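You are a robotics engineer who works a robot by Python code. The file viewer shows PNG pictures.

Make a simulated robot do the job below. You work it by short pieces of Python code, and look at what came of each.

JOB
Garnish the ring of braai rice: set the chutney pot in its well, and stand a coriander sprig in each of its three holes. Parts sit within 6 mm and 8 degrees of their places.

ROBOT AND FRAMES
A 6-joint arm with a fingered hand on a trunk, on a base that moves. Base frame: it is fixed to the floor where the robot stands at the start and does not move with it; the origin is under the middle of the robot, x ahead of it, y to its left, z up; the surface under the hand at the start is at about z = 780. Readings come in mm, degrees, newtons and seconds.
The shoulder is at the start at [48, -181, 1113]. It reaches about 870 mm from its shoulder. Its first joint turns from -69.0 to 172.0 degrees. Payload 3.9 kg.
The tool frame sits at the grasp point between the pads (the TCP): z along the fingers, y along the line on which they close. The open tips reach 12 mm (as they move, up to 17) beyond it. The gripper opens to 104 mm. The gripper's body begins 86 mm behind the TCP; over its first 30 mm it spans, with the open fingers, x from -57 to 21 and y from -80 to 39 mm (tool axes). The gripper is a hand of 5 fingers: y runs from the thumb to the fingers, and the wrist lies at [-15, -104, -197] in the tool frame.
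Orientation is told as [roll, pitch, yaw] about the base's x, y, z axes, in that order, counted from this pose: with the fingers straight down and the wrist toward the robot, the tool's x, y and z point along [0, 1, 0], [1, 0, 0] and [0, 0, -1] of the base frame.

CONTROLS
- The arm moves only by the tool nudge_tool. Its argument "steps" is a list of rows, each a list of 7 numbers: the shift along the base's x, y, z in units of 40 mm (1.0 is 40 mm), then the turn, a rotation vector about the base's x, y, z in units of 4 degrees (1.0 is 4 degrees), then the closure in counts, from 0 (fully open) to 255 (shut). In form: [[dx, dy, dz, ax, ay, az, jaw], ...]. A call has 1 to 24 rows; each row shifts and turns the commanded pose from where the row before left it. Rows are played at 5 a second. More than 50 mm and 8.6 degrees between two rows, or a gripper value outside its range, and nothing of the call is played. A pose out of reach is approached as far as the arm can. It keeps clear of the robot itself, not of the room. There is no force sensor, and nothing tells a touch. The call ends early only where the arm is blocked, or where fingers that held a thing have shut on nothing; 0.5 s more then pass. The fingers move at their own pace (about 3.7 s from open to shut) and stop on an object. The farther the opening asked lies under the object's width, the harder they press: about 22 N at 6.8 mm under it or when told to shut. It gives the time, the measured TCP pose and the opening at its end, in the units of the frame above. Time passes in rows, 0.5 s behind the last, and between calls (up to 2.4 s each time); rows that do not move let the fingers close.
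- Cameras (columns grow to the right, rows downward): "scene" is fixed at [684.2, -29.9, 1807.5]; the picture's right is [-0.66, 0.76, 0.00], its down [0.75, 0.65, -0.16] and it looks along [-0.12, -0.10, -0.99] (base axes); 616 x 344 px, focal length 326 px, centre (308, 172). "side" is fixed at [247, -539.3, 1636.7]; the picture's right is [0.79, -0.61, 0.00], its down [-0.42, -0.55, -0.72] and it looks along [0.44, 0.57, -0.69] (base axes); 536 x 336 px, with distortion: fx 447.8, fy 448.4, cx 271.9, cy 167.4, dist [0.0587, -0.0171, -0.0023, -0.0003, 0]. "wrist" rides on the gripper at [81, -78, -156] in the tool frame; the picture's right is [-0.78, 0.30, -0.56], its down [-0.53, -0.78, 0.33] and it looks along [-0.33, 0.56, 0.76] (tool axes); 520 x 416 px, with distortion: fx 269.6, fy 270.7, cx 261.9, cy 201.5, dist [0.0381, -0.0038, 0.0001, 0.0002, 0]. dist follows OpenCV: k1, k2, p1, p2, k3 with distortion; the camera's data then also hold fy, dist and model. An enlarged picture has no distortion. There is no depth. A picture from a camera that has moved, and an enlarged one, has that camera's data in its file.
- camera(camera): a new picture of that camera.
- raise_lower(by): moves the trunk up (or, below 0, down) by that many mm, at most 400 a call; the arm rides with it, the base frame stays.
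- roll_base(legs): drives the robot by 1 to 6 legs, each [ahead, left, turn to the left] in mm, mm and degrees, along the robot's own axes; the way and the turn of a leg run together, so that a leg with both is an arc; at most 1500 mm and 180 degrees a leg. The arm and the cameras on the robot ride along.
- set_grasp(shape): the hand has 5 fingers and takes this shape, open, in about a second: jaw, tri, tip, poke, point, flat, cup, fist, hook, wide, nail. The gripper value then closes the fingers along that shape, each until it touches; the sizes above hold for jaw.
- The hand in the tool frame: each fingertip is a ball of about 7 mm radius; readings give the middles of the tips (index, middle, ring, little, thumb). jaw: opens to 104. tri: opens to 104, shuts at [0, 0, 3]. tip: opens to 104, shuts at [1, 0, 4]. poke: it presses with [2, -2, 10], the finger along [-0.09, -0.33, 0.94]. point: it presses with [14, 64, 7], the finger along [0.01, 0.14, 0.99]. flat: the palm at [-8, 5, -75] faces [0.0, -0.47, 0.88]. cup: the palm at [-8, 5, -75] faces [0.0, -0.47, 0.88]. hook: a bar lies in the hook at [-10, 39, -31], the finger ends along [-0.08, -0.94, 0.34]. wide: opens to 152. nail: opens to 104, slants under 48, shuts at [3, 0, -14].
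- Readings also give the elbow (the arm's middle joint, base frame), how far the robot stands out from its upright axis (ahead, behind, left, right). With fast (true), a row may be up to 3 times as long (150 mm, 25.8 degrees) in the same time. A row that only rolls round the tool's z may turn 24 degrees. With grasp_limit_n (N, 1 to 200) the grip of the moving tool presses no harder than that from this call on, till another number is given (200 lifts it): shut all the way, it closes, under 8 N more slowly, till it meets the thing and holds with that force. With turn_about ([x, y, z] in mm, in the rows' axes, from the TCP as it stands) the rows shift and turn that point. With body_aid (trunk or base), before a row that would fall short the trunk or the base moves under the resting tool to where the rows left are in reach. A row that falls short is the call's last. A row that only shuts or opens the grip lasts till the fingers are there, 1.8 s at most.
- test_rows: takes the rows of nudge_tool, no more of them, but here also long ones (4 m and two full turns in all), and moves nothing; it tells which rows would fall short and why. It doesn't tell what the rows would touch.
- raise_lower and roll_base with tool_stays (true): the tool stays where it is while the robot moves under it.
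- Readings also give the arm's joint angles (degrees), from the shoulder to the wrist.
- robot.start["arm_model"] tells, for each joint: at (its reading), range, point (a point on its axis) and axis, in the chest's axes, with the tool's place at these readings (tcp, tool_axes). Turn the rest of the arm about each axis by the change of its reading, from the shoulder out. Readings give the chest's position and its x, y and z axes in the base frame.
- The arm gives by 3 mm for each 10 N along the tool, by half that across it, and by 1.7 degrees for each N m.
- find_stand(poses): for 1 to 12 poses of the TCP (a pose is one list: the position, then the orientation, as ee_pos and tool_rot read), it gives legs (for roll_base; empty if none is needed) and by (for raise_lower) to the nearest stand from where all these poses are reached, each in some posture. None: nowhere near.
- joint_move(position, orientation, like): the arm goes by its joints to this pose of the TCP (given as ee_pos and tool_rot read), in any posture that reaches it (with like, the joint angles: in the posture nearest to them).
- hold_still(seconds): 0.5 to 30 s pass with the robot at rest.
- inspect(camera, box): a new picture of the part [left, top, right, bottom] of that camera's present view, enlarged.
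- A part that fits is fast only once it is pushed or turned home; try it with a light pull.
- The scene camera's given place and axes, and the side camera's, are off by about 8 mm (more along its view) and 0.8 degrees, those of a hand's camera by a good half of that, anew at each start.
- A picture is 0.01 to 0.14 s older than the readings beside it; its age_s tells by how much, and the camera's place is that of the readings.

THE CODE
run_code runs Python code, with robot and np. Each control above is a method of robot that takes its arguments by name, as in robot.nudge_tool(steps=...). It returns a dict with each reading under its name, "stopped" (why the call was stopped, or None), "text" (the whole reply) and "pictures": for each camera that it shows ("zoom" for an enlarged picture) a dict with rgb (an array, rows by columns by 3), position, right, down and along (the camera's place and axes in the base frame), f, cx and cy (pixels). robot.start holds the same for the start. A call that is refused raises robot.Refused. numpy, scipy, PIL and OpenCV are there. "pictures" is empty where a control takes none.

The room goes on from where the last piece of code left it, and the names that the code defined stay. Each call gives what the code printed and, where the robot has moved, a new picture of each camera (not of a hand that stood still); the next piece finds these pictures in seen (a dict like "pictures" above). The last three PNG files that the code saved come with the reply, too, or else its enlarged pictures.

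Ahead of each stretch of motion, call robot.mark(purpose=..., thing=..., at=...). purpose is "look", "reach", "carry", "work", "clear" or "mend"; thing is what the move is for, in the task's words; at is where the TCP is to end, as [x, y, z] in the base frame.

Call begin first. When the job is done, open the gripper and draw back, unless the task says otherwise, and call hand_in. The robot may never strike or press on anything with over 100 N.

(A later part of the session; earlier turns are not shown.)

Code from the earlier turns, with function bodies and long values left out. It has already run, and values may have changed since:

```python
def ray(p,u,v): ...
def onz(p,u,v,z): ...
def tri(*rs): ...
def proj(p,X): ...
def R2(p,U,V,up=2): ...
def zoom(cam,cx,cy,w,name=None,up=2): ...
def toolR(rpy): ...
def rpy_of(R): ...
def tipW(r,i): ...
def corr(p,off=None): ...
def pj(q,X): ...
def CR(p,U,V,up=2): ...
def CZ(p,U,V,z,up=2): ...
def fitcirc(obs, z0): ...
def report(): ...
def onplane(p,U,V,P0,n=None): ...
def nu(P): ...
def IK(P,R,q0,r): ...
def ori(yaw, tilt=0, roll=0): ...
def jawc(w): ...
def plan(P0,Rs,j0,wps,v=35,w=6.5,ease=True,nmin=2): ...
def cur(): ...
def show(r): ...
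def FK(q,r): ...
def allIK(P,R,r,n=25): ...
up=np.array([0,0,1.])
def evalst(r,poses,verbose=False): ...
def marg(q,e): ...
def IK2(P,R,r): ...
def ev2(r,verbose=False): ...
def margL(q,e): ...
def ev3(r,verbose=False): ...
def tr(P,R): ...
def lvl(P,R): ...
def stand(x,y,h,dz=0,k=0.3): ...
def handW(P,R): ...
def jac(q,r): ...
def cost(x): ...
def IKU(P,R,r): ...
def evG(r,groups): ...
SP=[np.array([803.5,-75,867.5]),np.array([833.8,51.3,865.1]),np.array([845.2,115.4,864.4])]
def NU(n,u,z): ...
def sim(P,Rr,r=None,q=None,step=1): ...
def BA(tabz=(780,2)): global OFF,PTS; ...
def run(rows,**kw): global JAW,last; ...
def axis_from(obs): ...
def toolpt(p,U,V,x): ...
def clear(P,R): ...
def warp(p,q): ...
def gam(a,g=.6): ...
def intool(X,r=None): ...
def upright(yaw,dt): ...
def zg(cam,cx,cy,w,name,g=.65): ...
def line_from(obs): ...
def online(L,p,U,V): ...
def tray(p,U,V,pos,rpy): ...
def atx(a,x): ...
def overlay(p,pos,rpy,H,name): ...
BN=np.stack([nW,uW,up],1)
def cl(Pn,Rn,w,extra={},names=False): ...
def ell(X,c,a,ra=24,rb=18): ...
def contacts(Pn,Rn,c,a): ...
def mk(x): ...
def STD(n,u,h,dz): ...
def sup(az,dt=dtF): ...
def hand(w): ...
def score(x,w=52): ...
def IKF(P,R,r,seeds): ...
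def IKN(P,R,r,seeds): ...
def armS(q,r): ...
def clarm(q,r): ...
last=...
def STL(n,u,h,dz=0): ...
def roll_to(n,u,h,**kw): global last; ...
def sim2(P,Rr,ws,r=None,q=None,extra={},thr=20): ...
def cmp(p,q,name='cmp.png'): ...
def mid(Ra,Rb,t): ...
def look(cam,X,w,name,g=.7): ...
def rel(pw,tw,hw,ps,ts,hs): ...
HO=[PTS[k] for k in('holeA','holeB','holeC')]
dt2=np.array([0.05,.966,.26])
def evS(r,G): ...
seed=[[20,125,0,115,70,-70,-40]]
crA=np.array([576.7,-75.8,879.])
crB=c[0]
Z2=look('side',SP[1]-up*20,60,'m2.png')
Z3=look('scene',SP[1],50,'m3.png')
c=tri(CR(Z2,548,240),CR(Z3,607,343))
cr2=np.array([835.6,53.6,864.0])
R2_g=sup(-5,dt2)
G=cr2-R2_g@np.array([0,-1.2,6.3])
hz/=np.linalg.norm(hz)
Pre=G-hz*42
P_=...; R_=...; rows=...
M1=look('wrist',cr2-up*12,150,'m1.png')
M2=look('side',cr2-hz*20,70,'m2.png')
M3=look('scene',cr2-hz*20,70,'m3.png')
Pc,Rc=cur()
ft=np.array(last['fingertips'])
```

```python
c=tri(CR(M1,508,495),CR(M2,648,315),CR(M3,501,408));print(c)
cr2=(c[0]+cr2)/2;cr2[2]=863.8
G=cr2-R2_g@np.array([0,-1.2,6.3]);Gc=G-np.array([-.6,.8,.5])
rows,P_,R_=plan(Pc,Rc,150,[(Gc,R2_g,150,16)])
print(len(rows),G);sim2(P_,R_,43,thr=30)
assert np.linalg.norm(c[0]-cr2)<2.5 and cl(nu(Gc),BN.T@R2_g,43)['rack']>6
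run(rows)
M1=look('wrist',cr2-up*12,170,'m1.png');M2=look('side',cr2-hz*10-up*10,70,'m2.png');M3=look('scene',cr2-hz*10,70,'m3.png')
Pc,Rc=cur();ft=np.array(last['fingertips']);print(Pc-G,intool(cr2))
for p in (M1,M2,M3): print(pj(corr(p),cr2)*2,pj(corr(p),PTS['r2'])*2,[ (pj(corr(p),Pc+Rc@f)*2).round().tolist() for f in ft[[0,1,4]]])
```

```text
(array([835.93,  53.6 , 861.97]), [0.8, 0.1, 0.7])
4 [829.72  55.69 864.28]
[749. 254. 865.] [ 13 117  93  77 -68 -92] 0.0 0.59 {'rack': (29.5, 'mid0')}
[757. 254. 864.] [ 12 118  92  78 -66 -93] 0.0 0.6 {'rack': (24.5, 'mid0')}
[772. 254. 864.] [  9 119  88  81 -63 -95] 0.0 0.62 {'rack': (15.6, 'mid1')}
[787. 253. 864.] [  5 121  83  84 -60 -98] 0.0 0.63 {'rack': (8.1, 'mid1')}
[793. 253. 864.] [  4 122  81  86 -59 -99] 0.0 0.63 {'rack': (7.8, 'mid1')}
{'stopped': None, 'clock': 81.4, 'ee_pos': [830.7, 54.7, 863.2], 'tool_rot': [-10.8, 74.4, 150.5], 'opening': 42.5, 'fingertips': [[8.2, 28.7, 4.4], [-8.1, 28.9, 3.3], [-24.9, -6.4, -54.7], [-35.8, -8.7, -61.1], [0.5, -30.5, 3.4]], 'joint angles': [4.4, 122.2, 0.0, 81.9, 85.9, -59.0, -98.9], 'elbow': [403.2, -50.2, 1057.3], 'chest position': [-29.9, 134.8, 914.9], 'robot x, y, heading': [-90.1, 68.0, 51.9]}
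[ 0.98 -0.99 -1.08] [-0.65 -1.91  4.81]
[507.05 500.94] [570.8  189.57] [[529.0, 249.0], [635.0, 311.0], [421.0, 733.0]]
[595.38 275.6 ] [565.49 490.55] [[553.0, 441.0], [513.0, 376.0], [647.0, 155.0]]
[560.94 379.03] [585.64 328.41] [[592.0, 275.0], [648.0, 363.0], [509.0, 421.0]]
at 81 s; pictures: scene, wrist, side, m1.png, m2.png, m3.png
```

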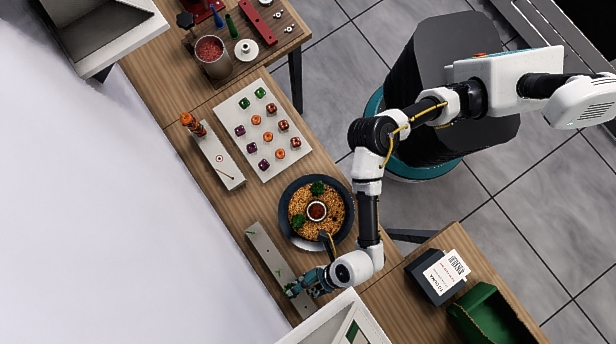

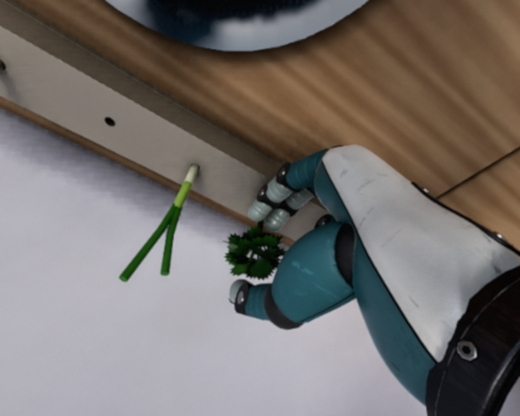

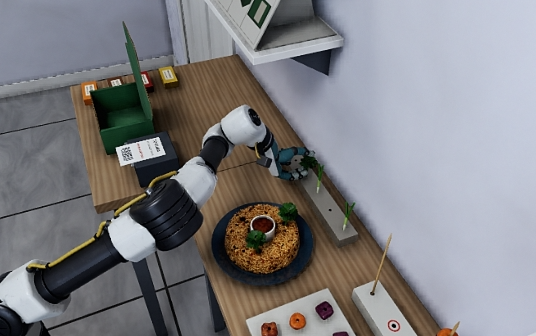

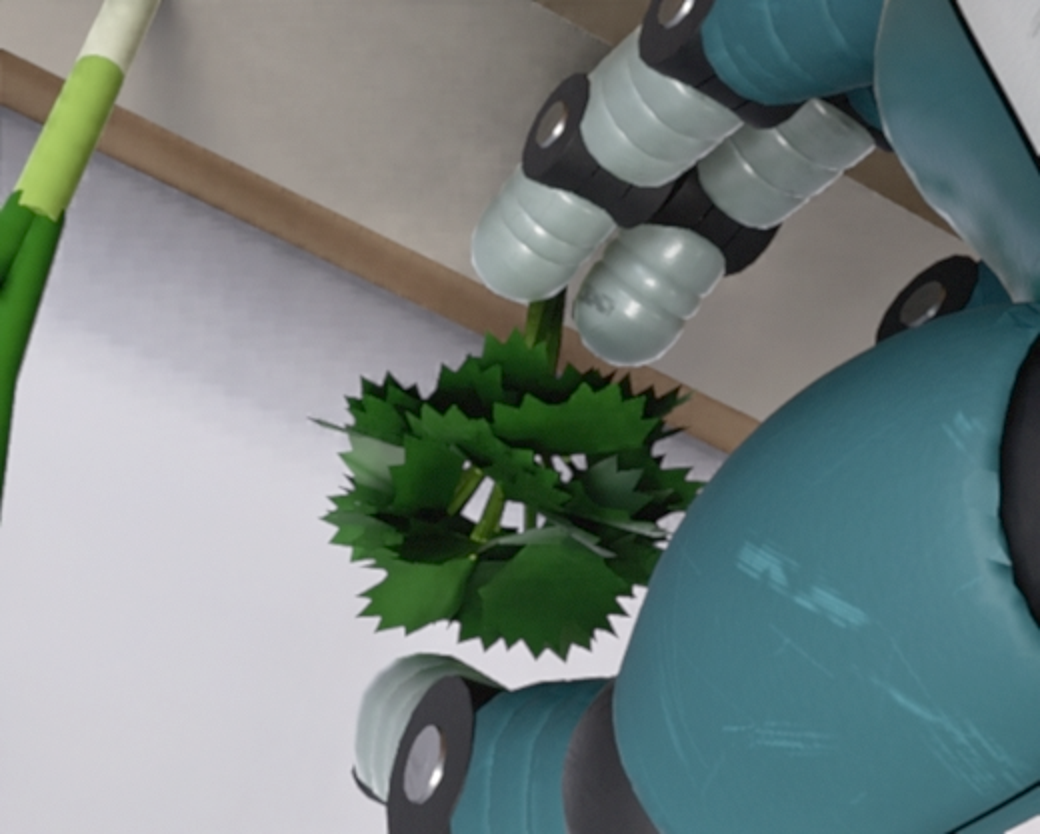

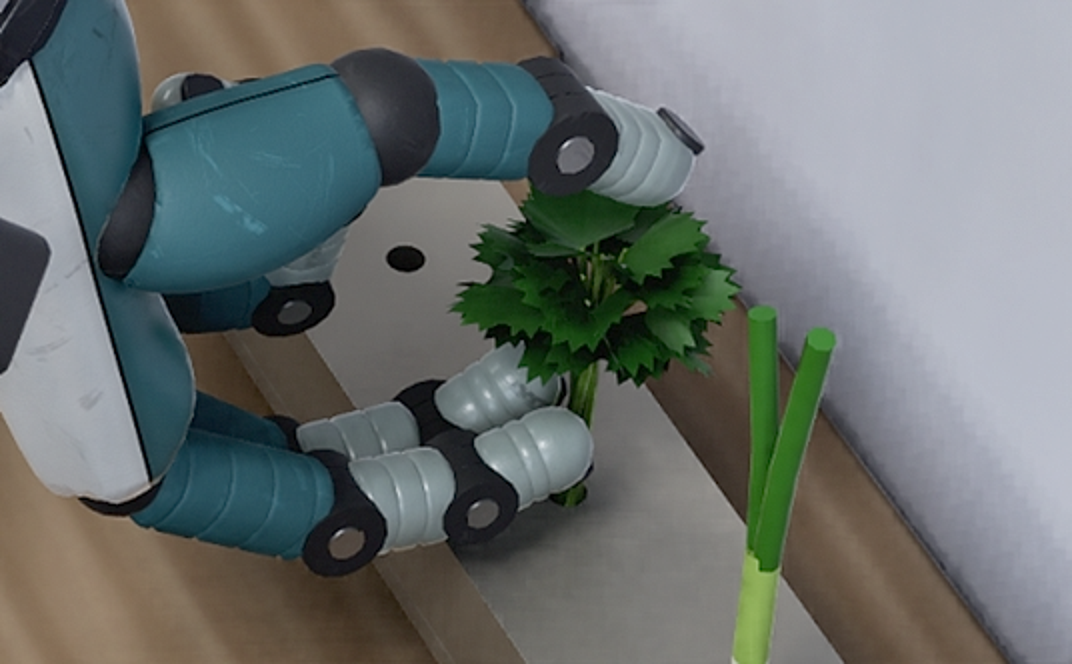

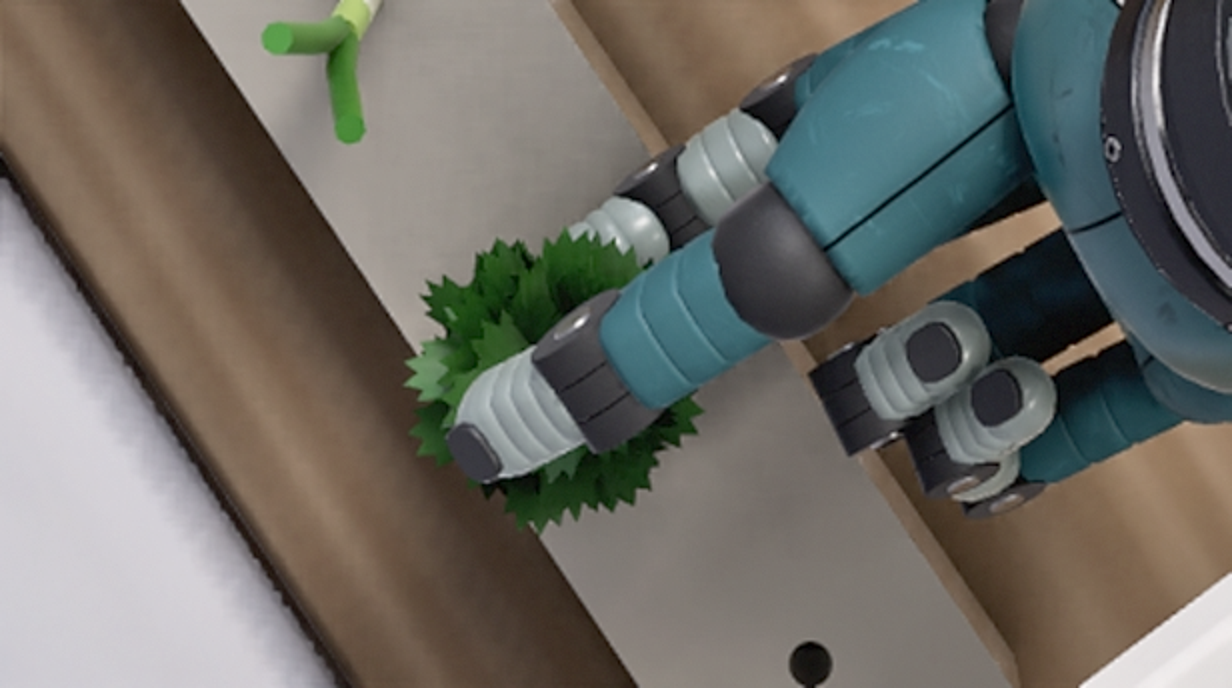

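```python
run([[0]*6+[255.]]*2,grasp_limit_n=4)
M1=look('wrist',cr2-up*12,170,'m1.png');M2=look('side',cr2-hz*10-up*10,70,'m2.png');M3=look('scene',cr2-hz*10,70,'m3.png')
```

```text
{'stopped': None, 'clock': 83.3, 'ee_pos': [830.5, 54.6, 863.0], 'tool_rot': [-10.7, 74.5, 150.7], 'opening': 23.5, 'fingertips': [[9.3, 13.7, 3.9], [-8.6, 17.7, 3.6], [-24.8, -6.6, -59.7], [-35.8, -7.7, -64.6], [0.0, -22.8, 2.9]], 'joint angles': [4.4, 122.2, 0.0, 81.9, 85.8, -59.0, -98.8], 'elbow': [407.3, -49.0, 1054.7], 'chest position': [-29.8, 134.8, 914.9], 'robot x, y, heading': [-90.1, 68.0, 51.9]}
at 83 s; pictures: scene, wrist, side, m1.png, m2.png, m3.png
```

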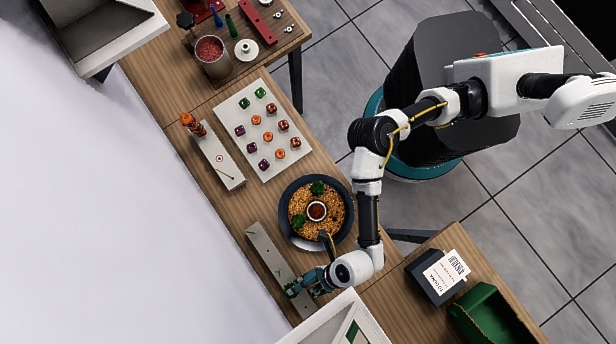

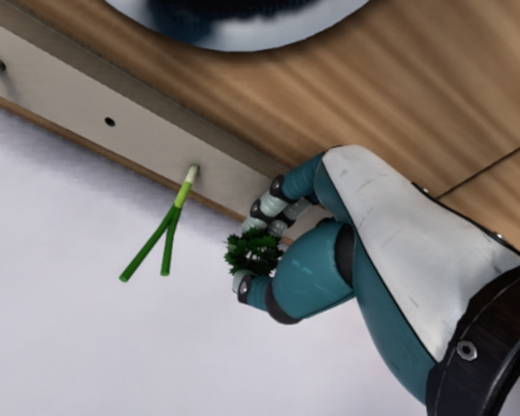

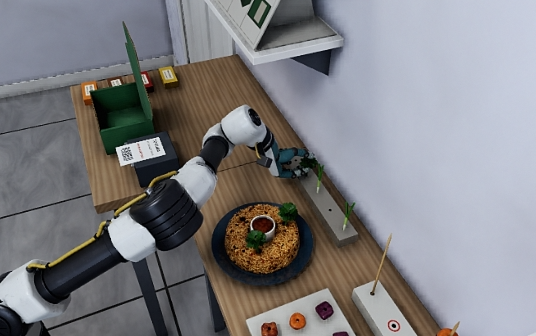

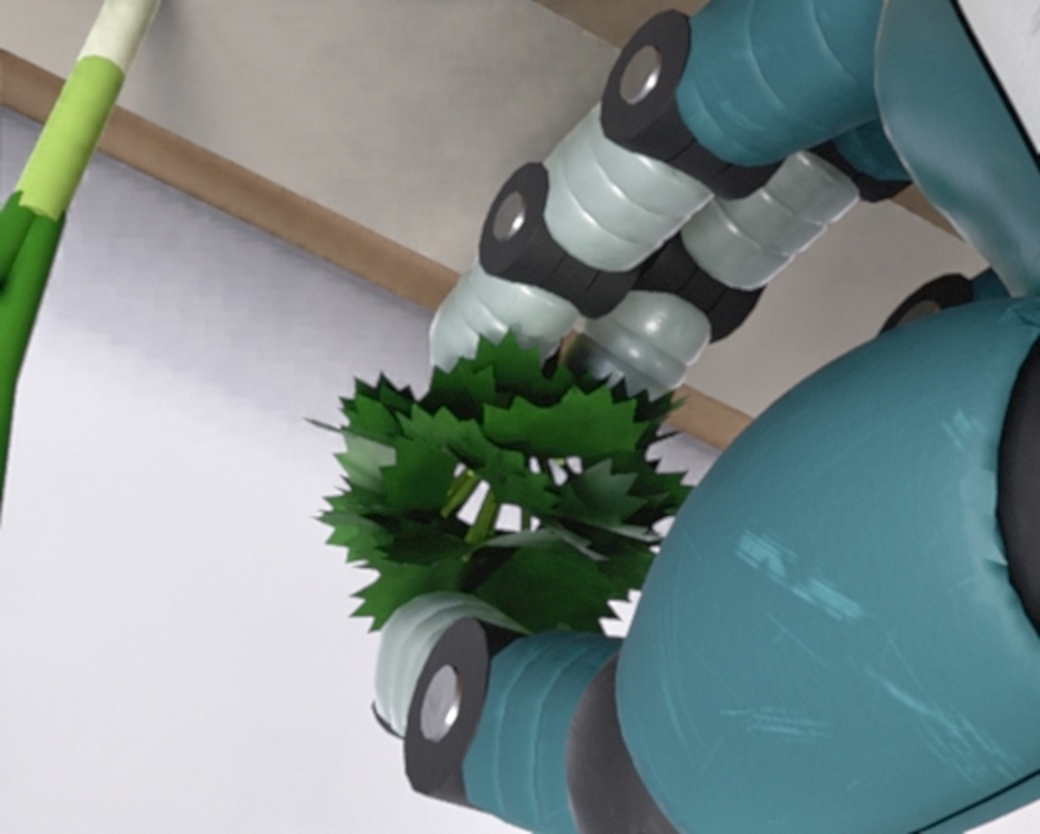

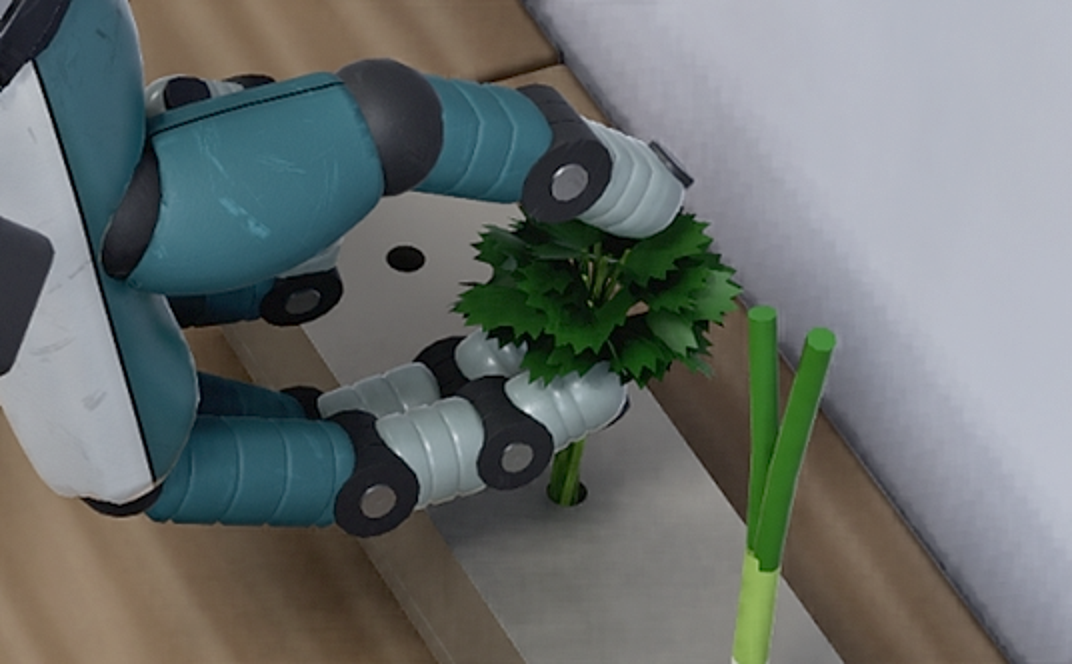

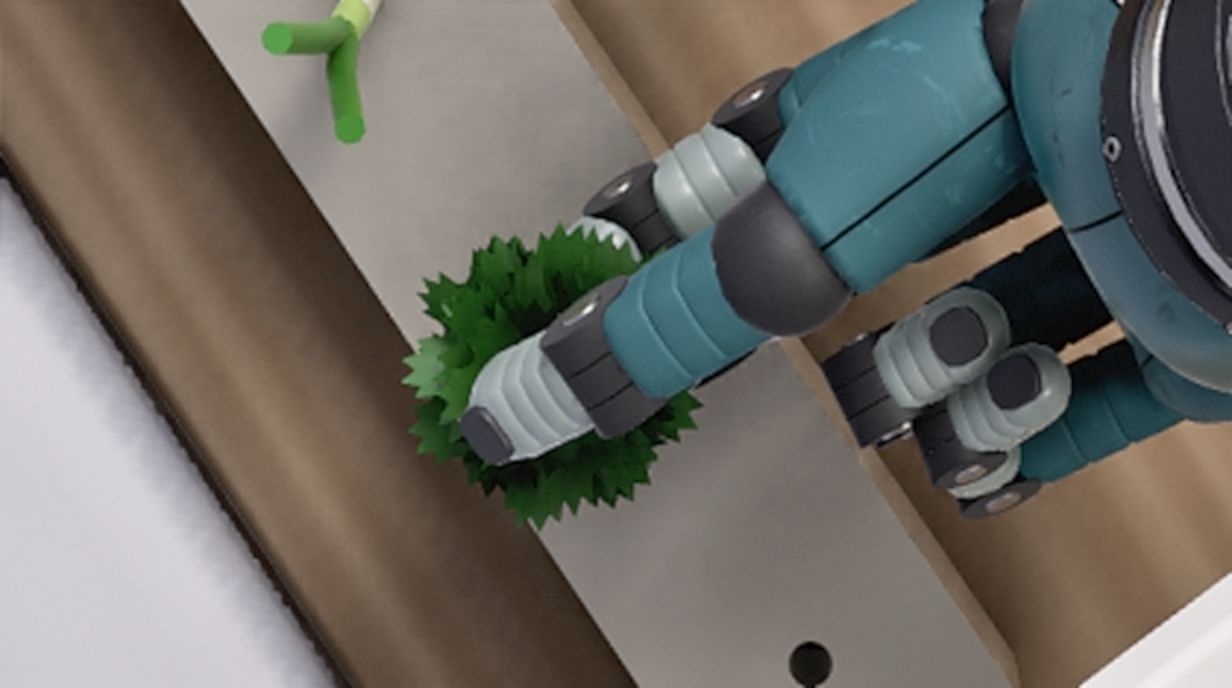

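```python
robot.mark(purpose="carry",thing="third coriander sprig",at=[605,22,887])
Pc,Rc=cur()
rows,P_,R_=plan(Pc,Rc,255,[(Pc+up*28-hz*.5,Rc,255,12),(Pc+up*52-hz*6,Rc,255,18)])
print(len(rows));sim2(P_,R_,24,thr=15)
assert robot.test_rows(steps=rows)['text'].startswith('every')
run(rows)
Pc,Rc=cur();Xm=Pc+Rc@[0,30,12]
M1=look('wrist',Xm,200,'m1.png');M2=look('side',Xm,75,'m2.png');M3=look('scene',Xm,70,'m3.png')
```

```text
5
[793. 253. 863.] [  4 122  81  86 -59 -99] 0.0 0.63 {'rack': (13.4, 'mid1h')}
[793. 253. 867.] [   4  122   81   86  -59 -100] 0.0 0.63 {}
[793. 253. 878.] [   5  123   80   88  -59 -101] 0.0 0.65 {}
[793. 253. 892.] [   5  124   79   90  -60 -103] 0.0 0.67 {}
[789. 253. 908.] [   6  126   79   92  -61 -104] 0.0 0.69 {}
[787. 253. 915.] [   7  126   79   92  -61 -104] 0.0 0.7 {'a_shL': 30}
{'stopped': None, 'clock': 84.7, 'ee_pos': [825.3, 56.1, 913.5], 'tool_rot': [-10.7, 74.3, 150.5], 'opening': 23.5, 'fingertips': [[9.3, 13.7, 3.9], [-8.6, 17.7, 3.6], [-24.9, -6.5, -60.0], [-36.0, -6.3, -65.3], [0.0, -22.8, 2.9]], 'joint angles': [7.1, 126.8, 0.0, 79.1, 92.6, -61.9, -103.9], 'elbow': [392.4, -39.1, 1079.8], 'chest position': [-30.0, 134.9, 914.9], 'robot x, y, heading': [-90.1, 68.0, 51.9]}
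at 85 s; pictures: scene, wrist, side, m1.png, m2.png, m3.png
```

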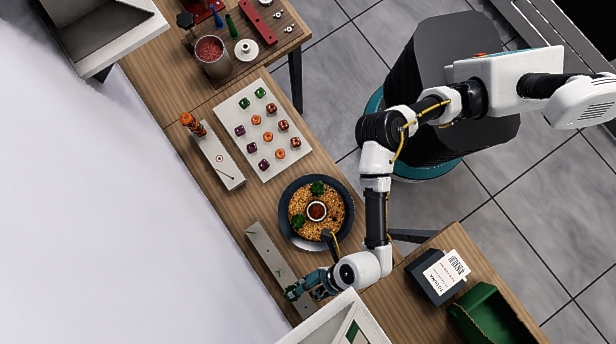

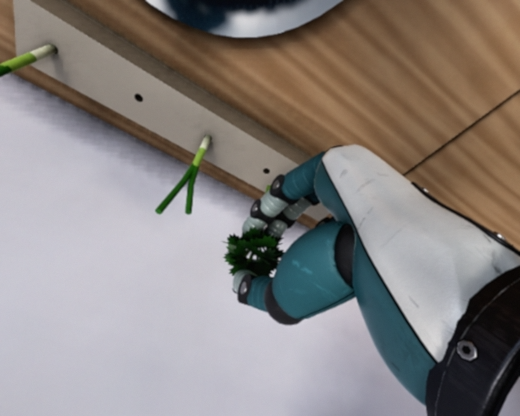

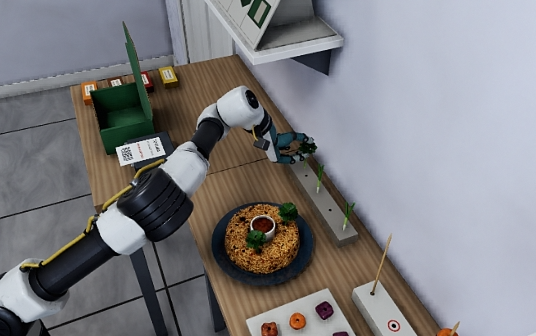

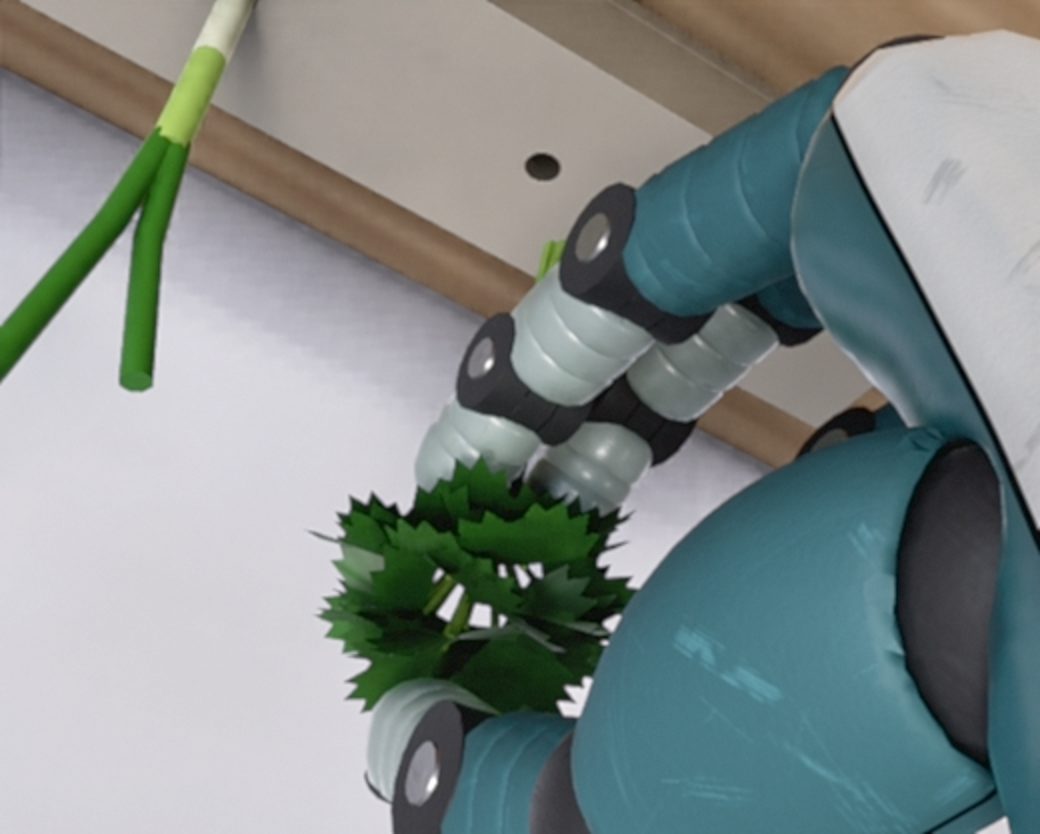

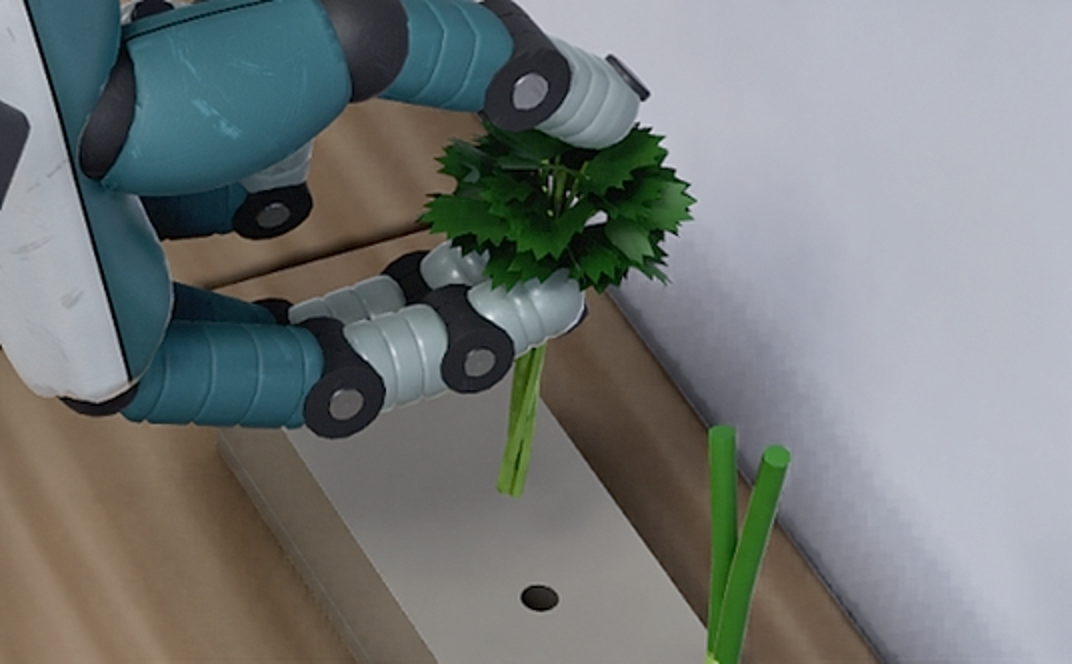

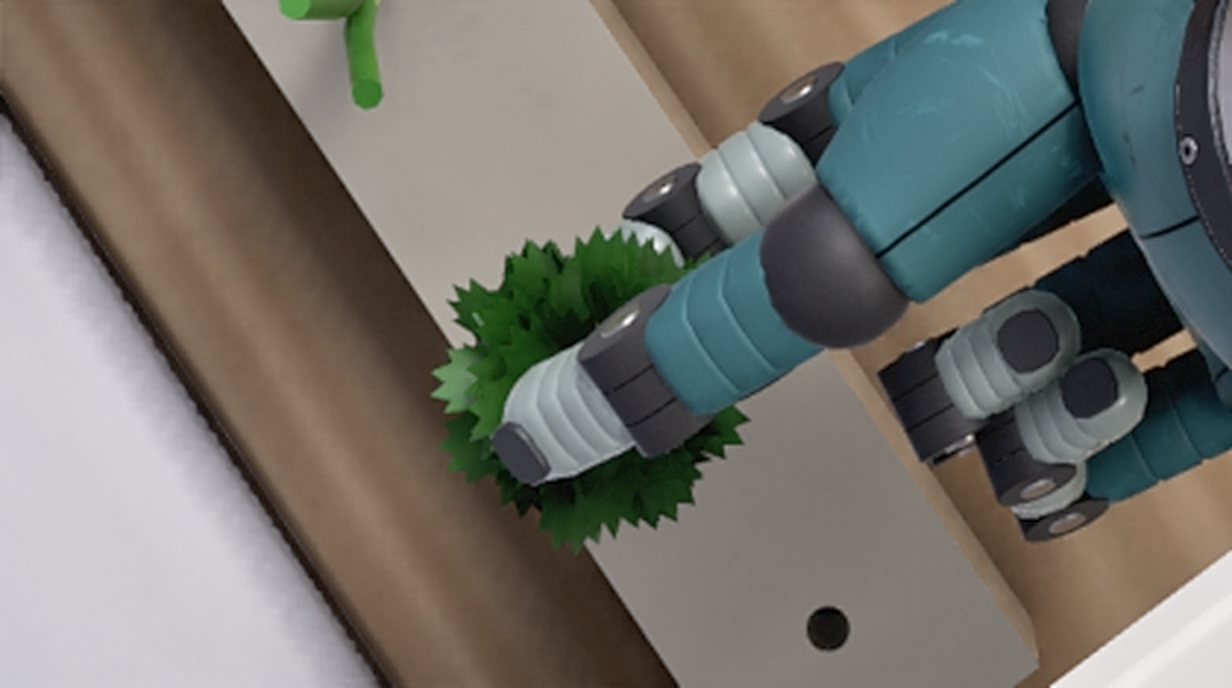

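```python
t=tri(CR(M1,555,246),CR(M2,510,490));c=tri(CR(M1,478,605),CR(M2,559,203),CR(M3,592,388));h=tri(CR(M1,542,166),CR(M2,539,598))
print(t,intool(t[0]),c,intool(c[0]),h,PTS['r2'])
bias=h[0]-np.array([836.3,56.2,810.0])
tT=intool(t[0]-bias);cT=intool(c[0]);dt=(tT-cT);print(tT,np.linalg.norm(dt));dt/=np.linalg.norm(dt);print(dt)
EX={'A':(nu(crA),25),'B':(nu(crB),25)}
for az in (-25,-30,-35,-40,-45,-50,-55,-60,-65):
    R=sup(az,dt);o=[];h_=R[:,2]*[1,1,0];h_/=np.linalg.norm(h_)
    for dz,b in ((10,0),(-20,40),(-22,0)):
        P=HO[2]+up*dz-R@tT-h_*b;o.append(IKN(P,R,last,seed))
    print(az,o,cl(nu(P),BN.T@R,42,EX,True))
```

```text
(array([828.17,  58.33, 841.05]), [0.2, 0.2]) [ 0.59 69.37 21.21] (array([830.46,  54.36, 914.58]), [1.1, 1.3, 0.3]) [-0.11 -2.49  4.96] (array([835.32,  55.54, 811.07]), [0.3, 0.3]) [836.03  56.2  810.41]
[-0.3  70.26 22.19] 74.75665052214134
[-0.    0.97  0.23]
-25 [(-22.5, [41, 107, 0, 124, 78, -115, -65]), (-16.9, [39, 106, 0, 133, 80, -115, -55]), (-31.5, [38, 103, 0, 125, 74, -115, -63])] {'ring': (3.2, 'mid1h'), 'pot': (24.6, 'idx0')}
-30 [(-14.0, [40, 108, 0, 123, 79, -115, -61]), (4.3, [35, 112, 0, 130, 83, -111, -51]), (-22.5, [36, 105, 0, 124, 76, -115, -58])] {'ring': (3.3, 'mid1'), 'pot': (25.6, 'idx0')}
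-35 [(3.1, [36, 113, 0, 121, 83, -112, -56]), (11.9, [29, 121, 0, 127, 89, -103, -46]), (-13.7, [34, 106, 0, 123, 77, -115, -55])] {'ring': (3.3, 'mid1'), 'pot': (26.6, 'idx0')}
-40 [(7.5, [31, 119, 0, 118, 88, -108, -52]), (16.7, [24, 127, 0, 123, 94, -98, -43]), (3.7, [31, 112, 0, 120, 82, -111, -50])] {'ring': (3.3, 'mid1'), 'pot': (27.5, 'idx0')}
-45 [(10.4, [26, 124, 0, 115, 92, -105, -49]), (15.3, [19, 132, 0, 119, 98, -95, -41]), (8.4, [26, 118, 0, 117, 87, -107, -46])] {'ring': (3.3, 'mid1'), 'pot': (28.3, 'idx0')}
-50 [(12.2, [23, 127, 0, 111, 96, -103, -46]), (11.7, [16, 135, 0, 114, 102, -94, -40]), (11.5, [21, 123, 0, 114, 92, -104, -43])] {'ring': (3.3, 'mid1'), 'pot': (29.2, 'idx0')}
-55 [(13.3, [19, 130, 0, 107, 100, -102, -44]), (9.0, [12, 138, 0, 110, 106, -93, -38]), (13.5, [18, 126, 0, 110, 96, -102, -40])] {'ring': (3.3, 'mid1'), 'pot': (29.9, 'idx0')}
-60 [(13.8, [16, 133, 0, 103, 103, -101, -42]), (7.0, [8, 140, 0, 105, 110, -93, -37]), (14.6, [14, 129, 0, 106, 100, -100, -38])] {'ring': (3.3, 'mid1')}
-65 [(12.5, [12, 134, 0, 99, 107, -101, -40]), (5.5, [5, 141, 0, 100, 113, -93, -37]), (15.1, [11, 131, 0, 102, 104, -100, -37])] {'ring': (3.3, 'mid1'), 'pot': (29.7, 'mid0')}
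at 85 s; pictures: none, as the robot has not moved
```

```python
dtC=dt+[0,0,.025];dtC/=np.linalg.norm(dtC)
RC=sup(-50,dtC);PC=HO[2]+up*10-RC@tT;print(nu(PC))
rows,P_,R_=plan(Pc,Rc,255,[(NU(715,232,921),mid(Rc,RC,.45),255),(NU(640,197,923),mid(Rc,RC,.85),255),(PC,RC,255,20)],v=28,w=6.5)
print(len(rows));sim2(P_,R_,24,extra=EX,thr=30)
print([nu(p+R@tT).round().tolist() for p,R in zip(P_,R_)])
print(robot.test_rows(steps=rows)['text'][:30])
```

```text
[582.39 165.84 916.49]
11
[788. 253. 914.] [   6  126   78   93  -61 -104] 0.0 0.7 {'a_shL': 31}
[777. 250. 915.] [   7  127   80   92  -64 -100] 0.0 0.73 {'a_shL': 32}
[755. 244. 918.] [  8 128  84  91 -69 -92] 0.0 0.77 {}
[733. 238. 920.] [  9 130  87  91 -74 -85] 0.0 0.81 {}
[710. 230. 921.] [  9 131  90  92 -78 -78] 0.0 0.83 {}
[685. 220. 922.] [ 11 132  93  93 -83 -71] 0.0 0.83 {}
[660. 207. 923.] [ 13 132  96  95 -88 -65] 0.0 0.8 {}
[638. 196. 923.] [ 14 132  99  97 -92 -59] 0.0 0.78 {}
[620. 187. 922.] [ 17 131 103  96 -95 -55] 0.0 0.71 {}
[603. 177. 920.] [ 20 129 106  96 -99 -52] 0.0 0.64 {}
[588. 169. 918.] [  23  127  109   97 -102  -48] 0.0 0.58 {}
[582. 166. 916.] [  23  127  110   97 -103  -47] 0.0 0.56 {}
[[791.0, 256.0, 840.0], [780.0, 253.0, 841.0], [759.0, 247.0, 844.0], [736.0, 239.0, 846.0], [713.0, 231.0, 848.0], [688.0, 220.0, 849.0], [663.0, 206.0, 849.0], [641.0, 194.0, 849.0], [622.0, 184.0, 849.0], [605.0, 175.0, 847.0], [590.0, 166.0, 844.0], [585.0, 163.0, 843.0]]
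every row is in reach
fingerti
at 85 s; pictures: scene, wrist, side
```

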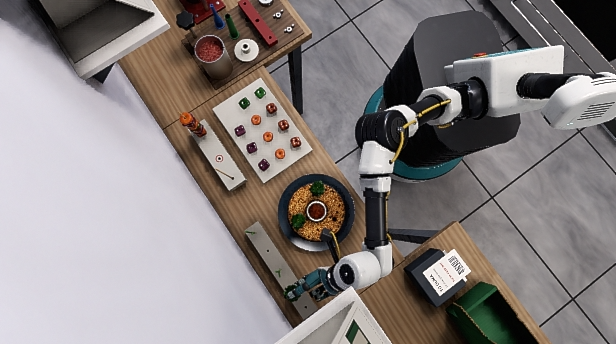

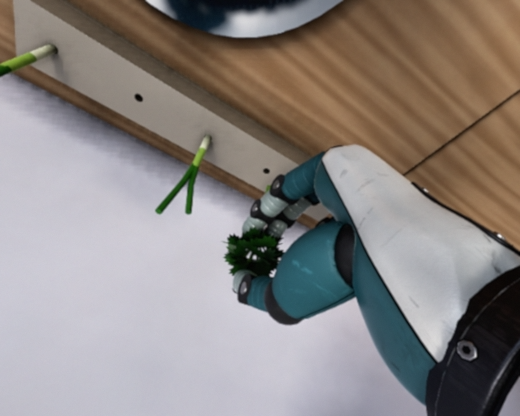

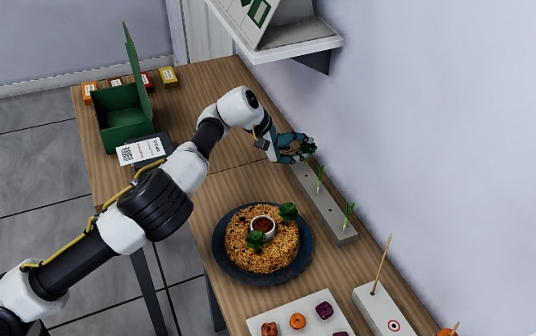

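```python
Z2=zg('side',130,95,200,'m2.png');Z3=zg('scene',470,300,150,'m3.png')
for b,z in ((0,0),(40,-28),(70,20)):
    h_=RC[:,2]*[1,1,0];h_/=np.linalg.norm(h_);q,e=IK(PC-h_*b+up*z,RC,seed[0],last);S=armS(q,last);print(np.c_[S[:,:3]@BN,S[:,3]].round()[-4:].tolist())
```

```text
[[434.0, 302.0, 1040.0, 42.0], [434.0, 302.0, 1040.0, 50.0], [505.0, 301.0, 1076.0, 50.0], [371.0, 9.0, 1096.0, 70.0]]
[[407.0, 326.0, 1015.0, 42.0], [407.0, 326.0, 1015.0, 50.0], [480.0, 334.0, 1047.0, 50.0], [356.0, 47.0, 1124.0, 70.0]]
[[389.0, 352.0, 1060.0, 42.0], [389.0, 352.0, 1060.0, 50.0], [461.0, 354.0, 1095.0, 50.0], [310.0, 79.0, 1168.0, 70.0]]
at 85 s; pictures: m2.png, m3.png
```

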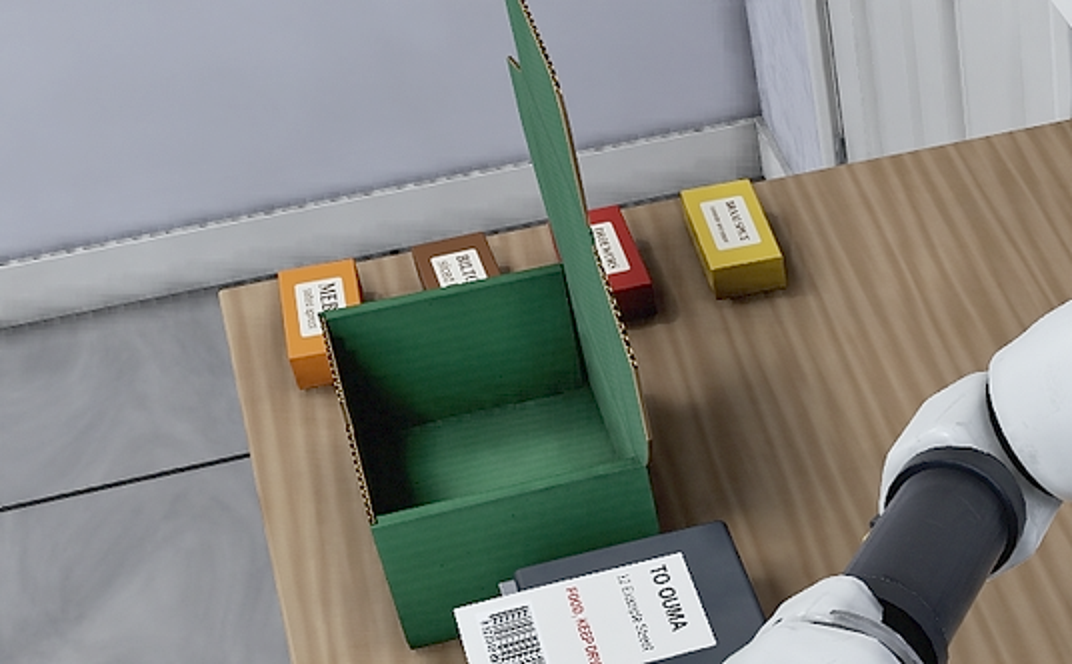

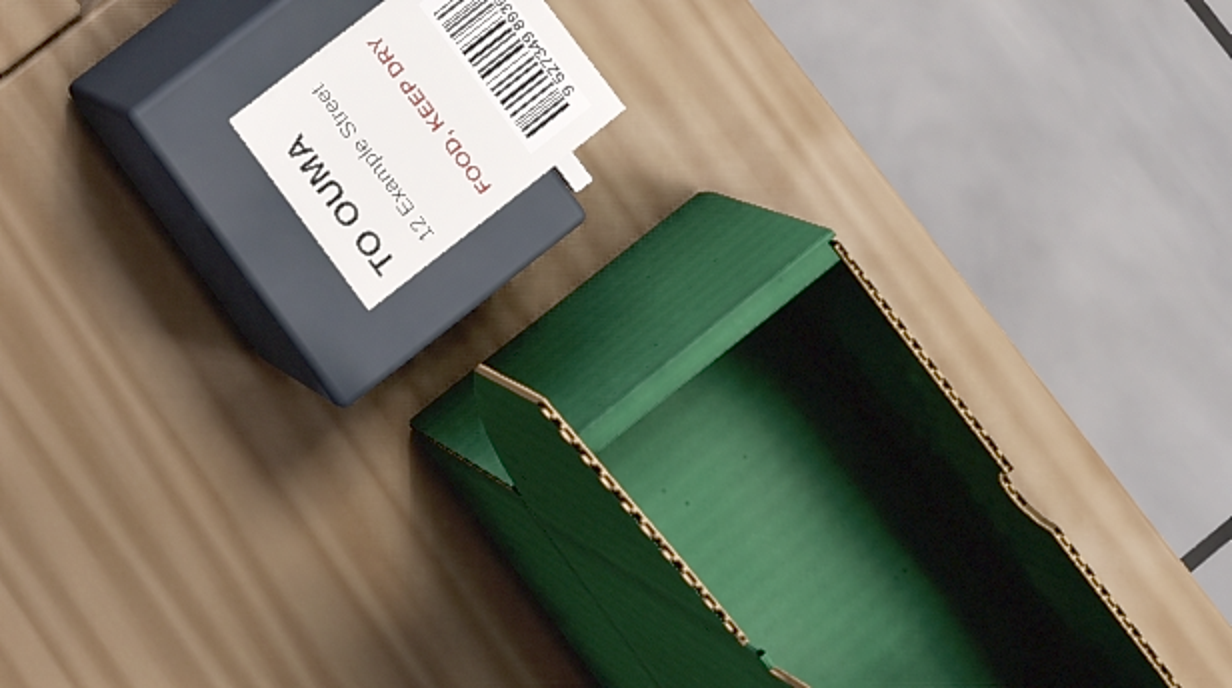

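```python
for a,b in (((373,522),(835,235)),((645,462),(515,487)),((722,521),(343,403)),((683,551),(368,310)),((650,440),(478,367)),((637,362),(545,403)),((637,362),(478,367))):
    t=tri(CR(Z2,*a),CR(Z3,*b));print(nu(t[0]).round(),t[1])
for z in (950,1000,1050): print(nu(CZ(Z3,478,367,z)).round())
S,L=hand(42)
for b,z in ((0,-30),(40,-28),(70,20)):
    N=(S[:,:3]@RC.T+PC-h_*b+up*z)@BN;m=N[:,1]+S[:,3]>330
    print(b,(N[m,2]-S[m,3]).min() if m.any() else None,(N[:,1]+S[:,3]).max())
```

```text
[330. 569. 869.] [0.0, 0.0]
[468. 570. 866.] [0.1, 0.1]
[496. 521. 854.] [0.1, 0.1]
[471. 501. 857.] [0.2, 0.2]
[467. 509. 924.] [0.1, 0.1]
[468. 508. 971.] [0.5, 0.5]
[473. 488. 981.] [7.0, 7.0]
[473. 498. 950.]
[ 484.  476. 1000.]
[ 496.  455. 1050.]
0 985.0518676217359 353.4363793280373
40 947.4658400479126 384.08667695964385
70 933.0142100457488 407.07440018334876
at 85 s; pictures: none, as the robot has not moved
```

```python
run(rows)
Pc,Rc=cur();Xm=Pc+Rc@[0,45,15];print(Pc-PC)
M1=look('wrist',Xm,170,'m1.png');M2=look('side',Xm,80,'m2.png');M3=look('scene',Xm,70,'m3.png')
for p in (M1,M2,M3): print([(pj(corr(p),X_)*2).round().tolist() for X_ in (Pc+Rc@tT,HO[2],Pc+Rc@cT)])
```

```text
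{'stopped': None, 'clock': 87.6, 'ee_pos': [605.2, 21.6, 917.1], 'tool_rot': [1.2, 75.6, 117.7], 'opening': 23.0, 'fingertips': [[9.0, 13.0, 3.8], [-8.3, 18.6, 3.9], [-24.6, -5.9, -62.2], [-35.9, -6.9, -67.5], [0.0, -22.8, 2.9]], 'joint angles': [23.3, 128.3, 0.0, 110.8, 97.7, -102.2, -47.1], 'elbow': [356.4, -79.7, 1103.1], 'chest position': [-30.5, 134.9, 914.9], 'robot x, y, heading': [-90.1, 68.0, 51.9]}
[0.03 0.52 0.61]
[[544.0, 301.0], [553.0, 258.0], [450.0, 709.0]]
[[544.0, 431.0], [545.0, 471.0], [537.0, 142.0]]
[[598.0, 348.0], [592.0, 349.0], [631.0, 336.0]]
at 88 s; pictures: scene, wrist, side, m1.png, m2.png, m3.png
```

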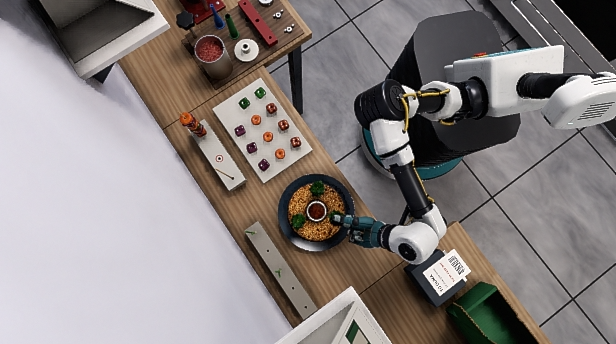

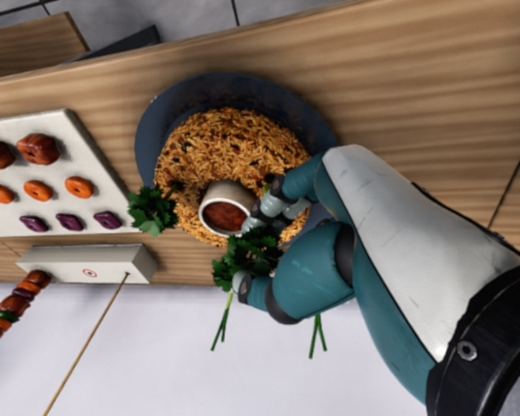

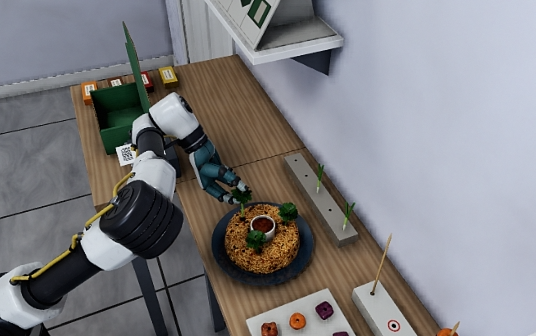

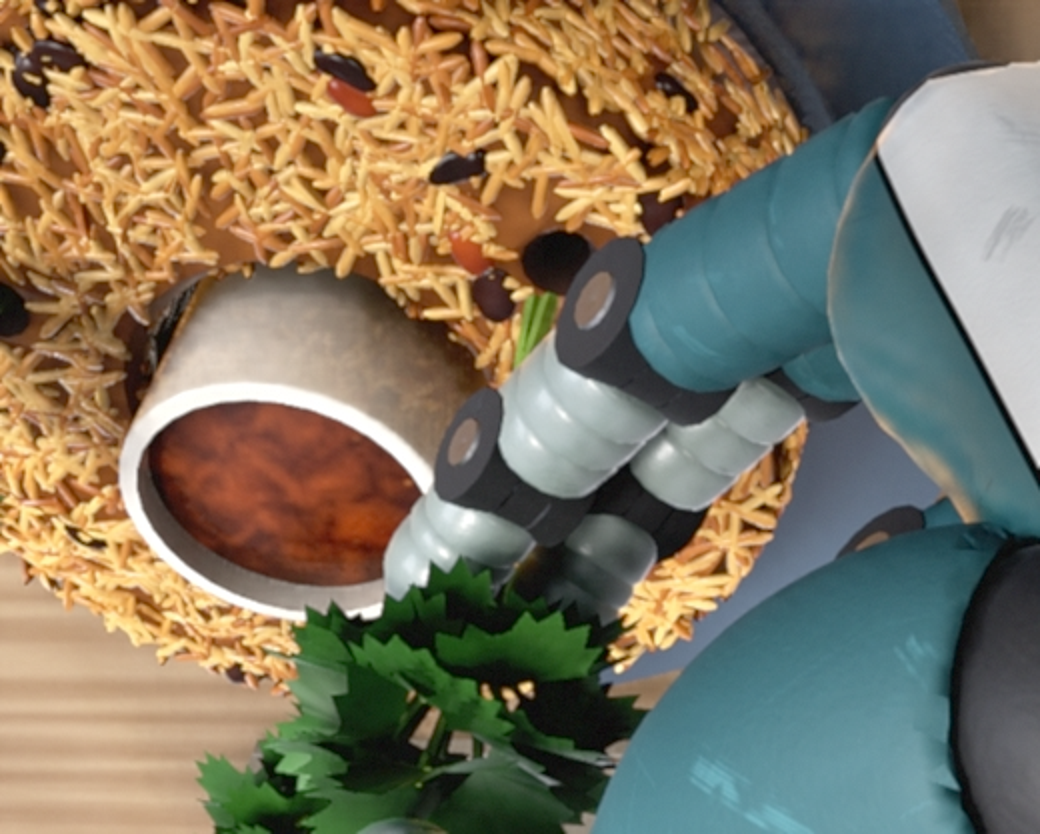

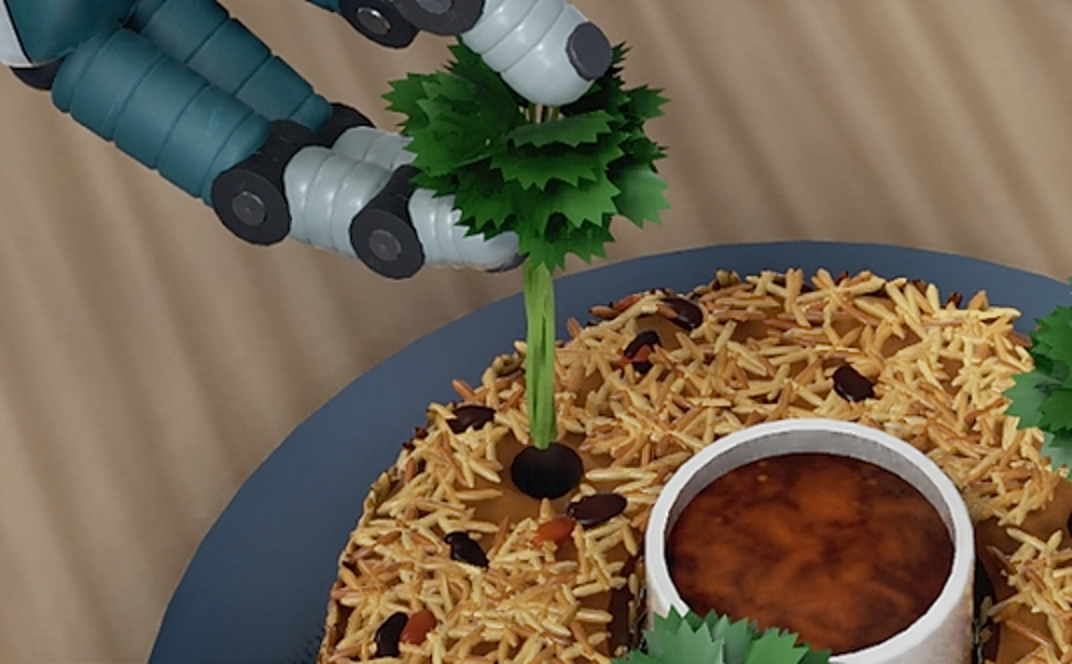

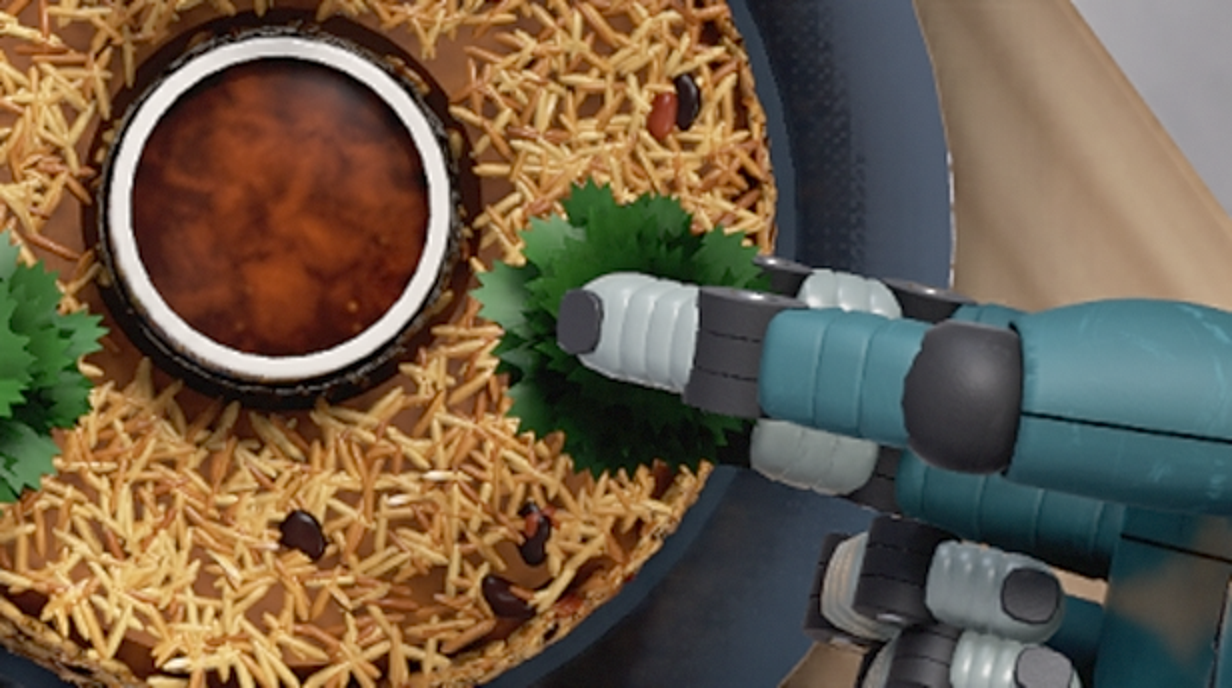

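```python
e=rel(M1,(542,300),(558,262),M2,(543,443),(547,470))
t=tri(CR(M1,542,300),CR(M2,543,443));c=tri(CR(M1,452,712),CR(M2,535,146),CR(M3,626,333));print(c,intool(c[0]),intool(t[0]))
d=c[0]-t[0];print(d,np.linalg.norm(d))
for z in (886,888,890): print(z,[cl(nu([*Pc[:2],z]),BN.T@Rc,w,EX,True) for w in (24,42)])
```

```text
tip (array([606.75,  17.18, 842.16]), [0.7, 0.7]) hole (array([607.7 ,  18.21, 832.65]), [0.3, 0.3]) rel [-0.94 -1.04  9.51]
(array([607.71,  16.45, 918.19]), [0.6, 0.6, 0.5]) [ 0.07 -2.48  5.28] [ 0.2  71.43 23.14]
[ 0.95 -0.73 76.03] 76.03855329162596
886 [{'ring': (10.2, 'mid1h'), 'pot': (27.3, 'idx0')}, {'ring': (5.2, 'mid1'), 'pot': (28.3, 'idx0')}]
888 [{'ring': (12.2, 'mid1h'), 'pot': (27.9, 'idx0')}, {'ring': (7.2, 'mid1'), 'pot': (28.4, 'idx0')}]
890 [{'ring': (14.1, 'mid1h'), 'pot': (28.6, 'idx0')}, {'ring': (9.0, 'mid1h'), 'pot': (28.6, 'idx0')}]
at 88 s; pictures: none, as the robot has not moved
```

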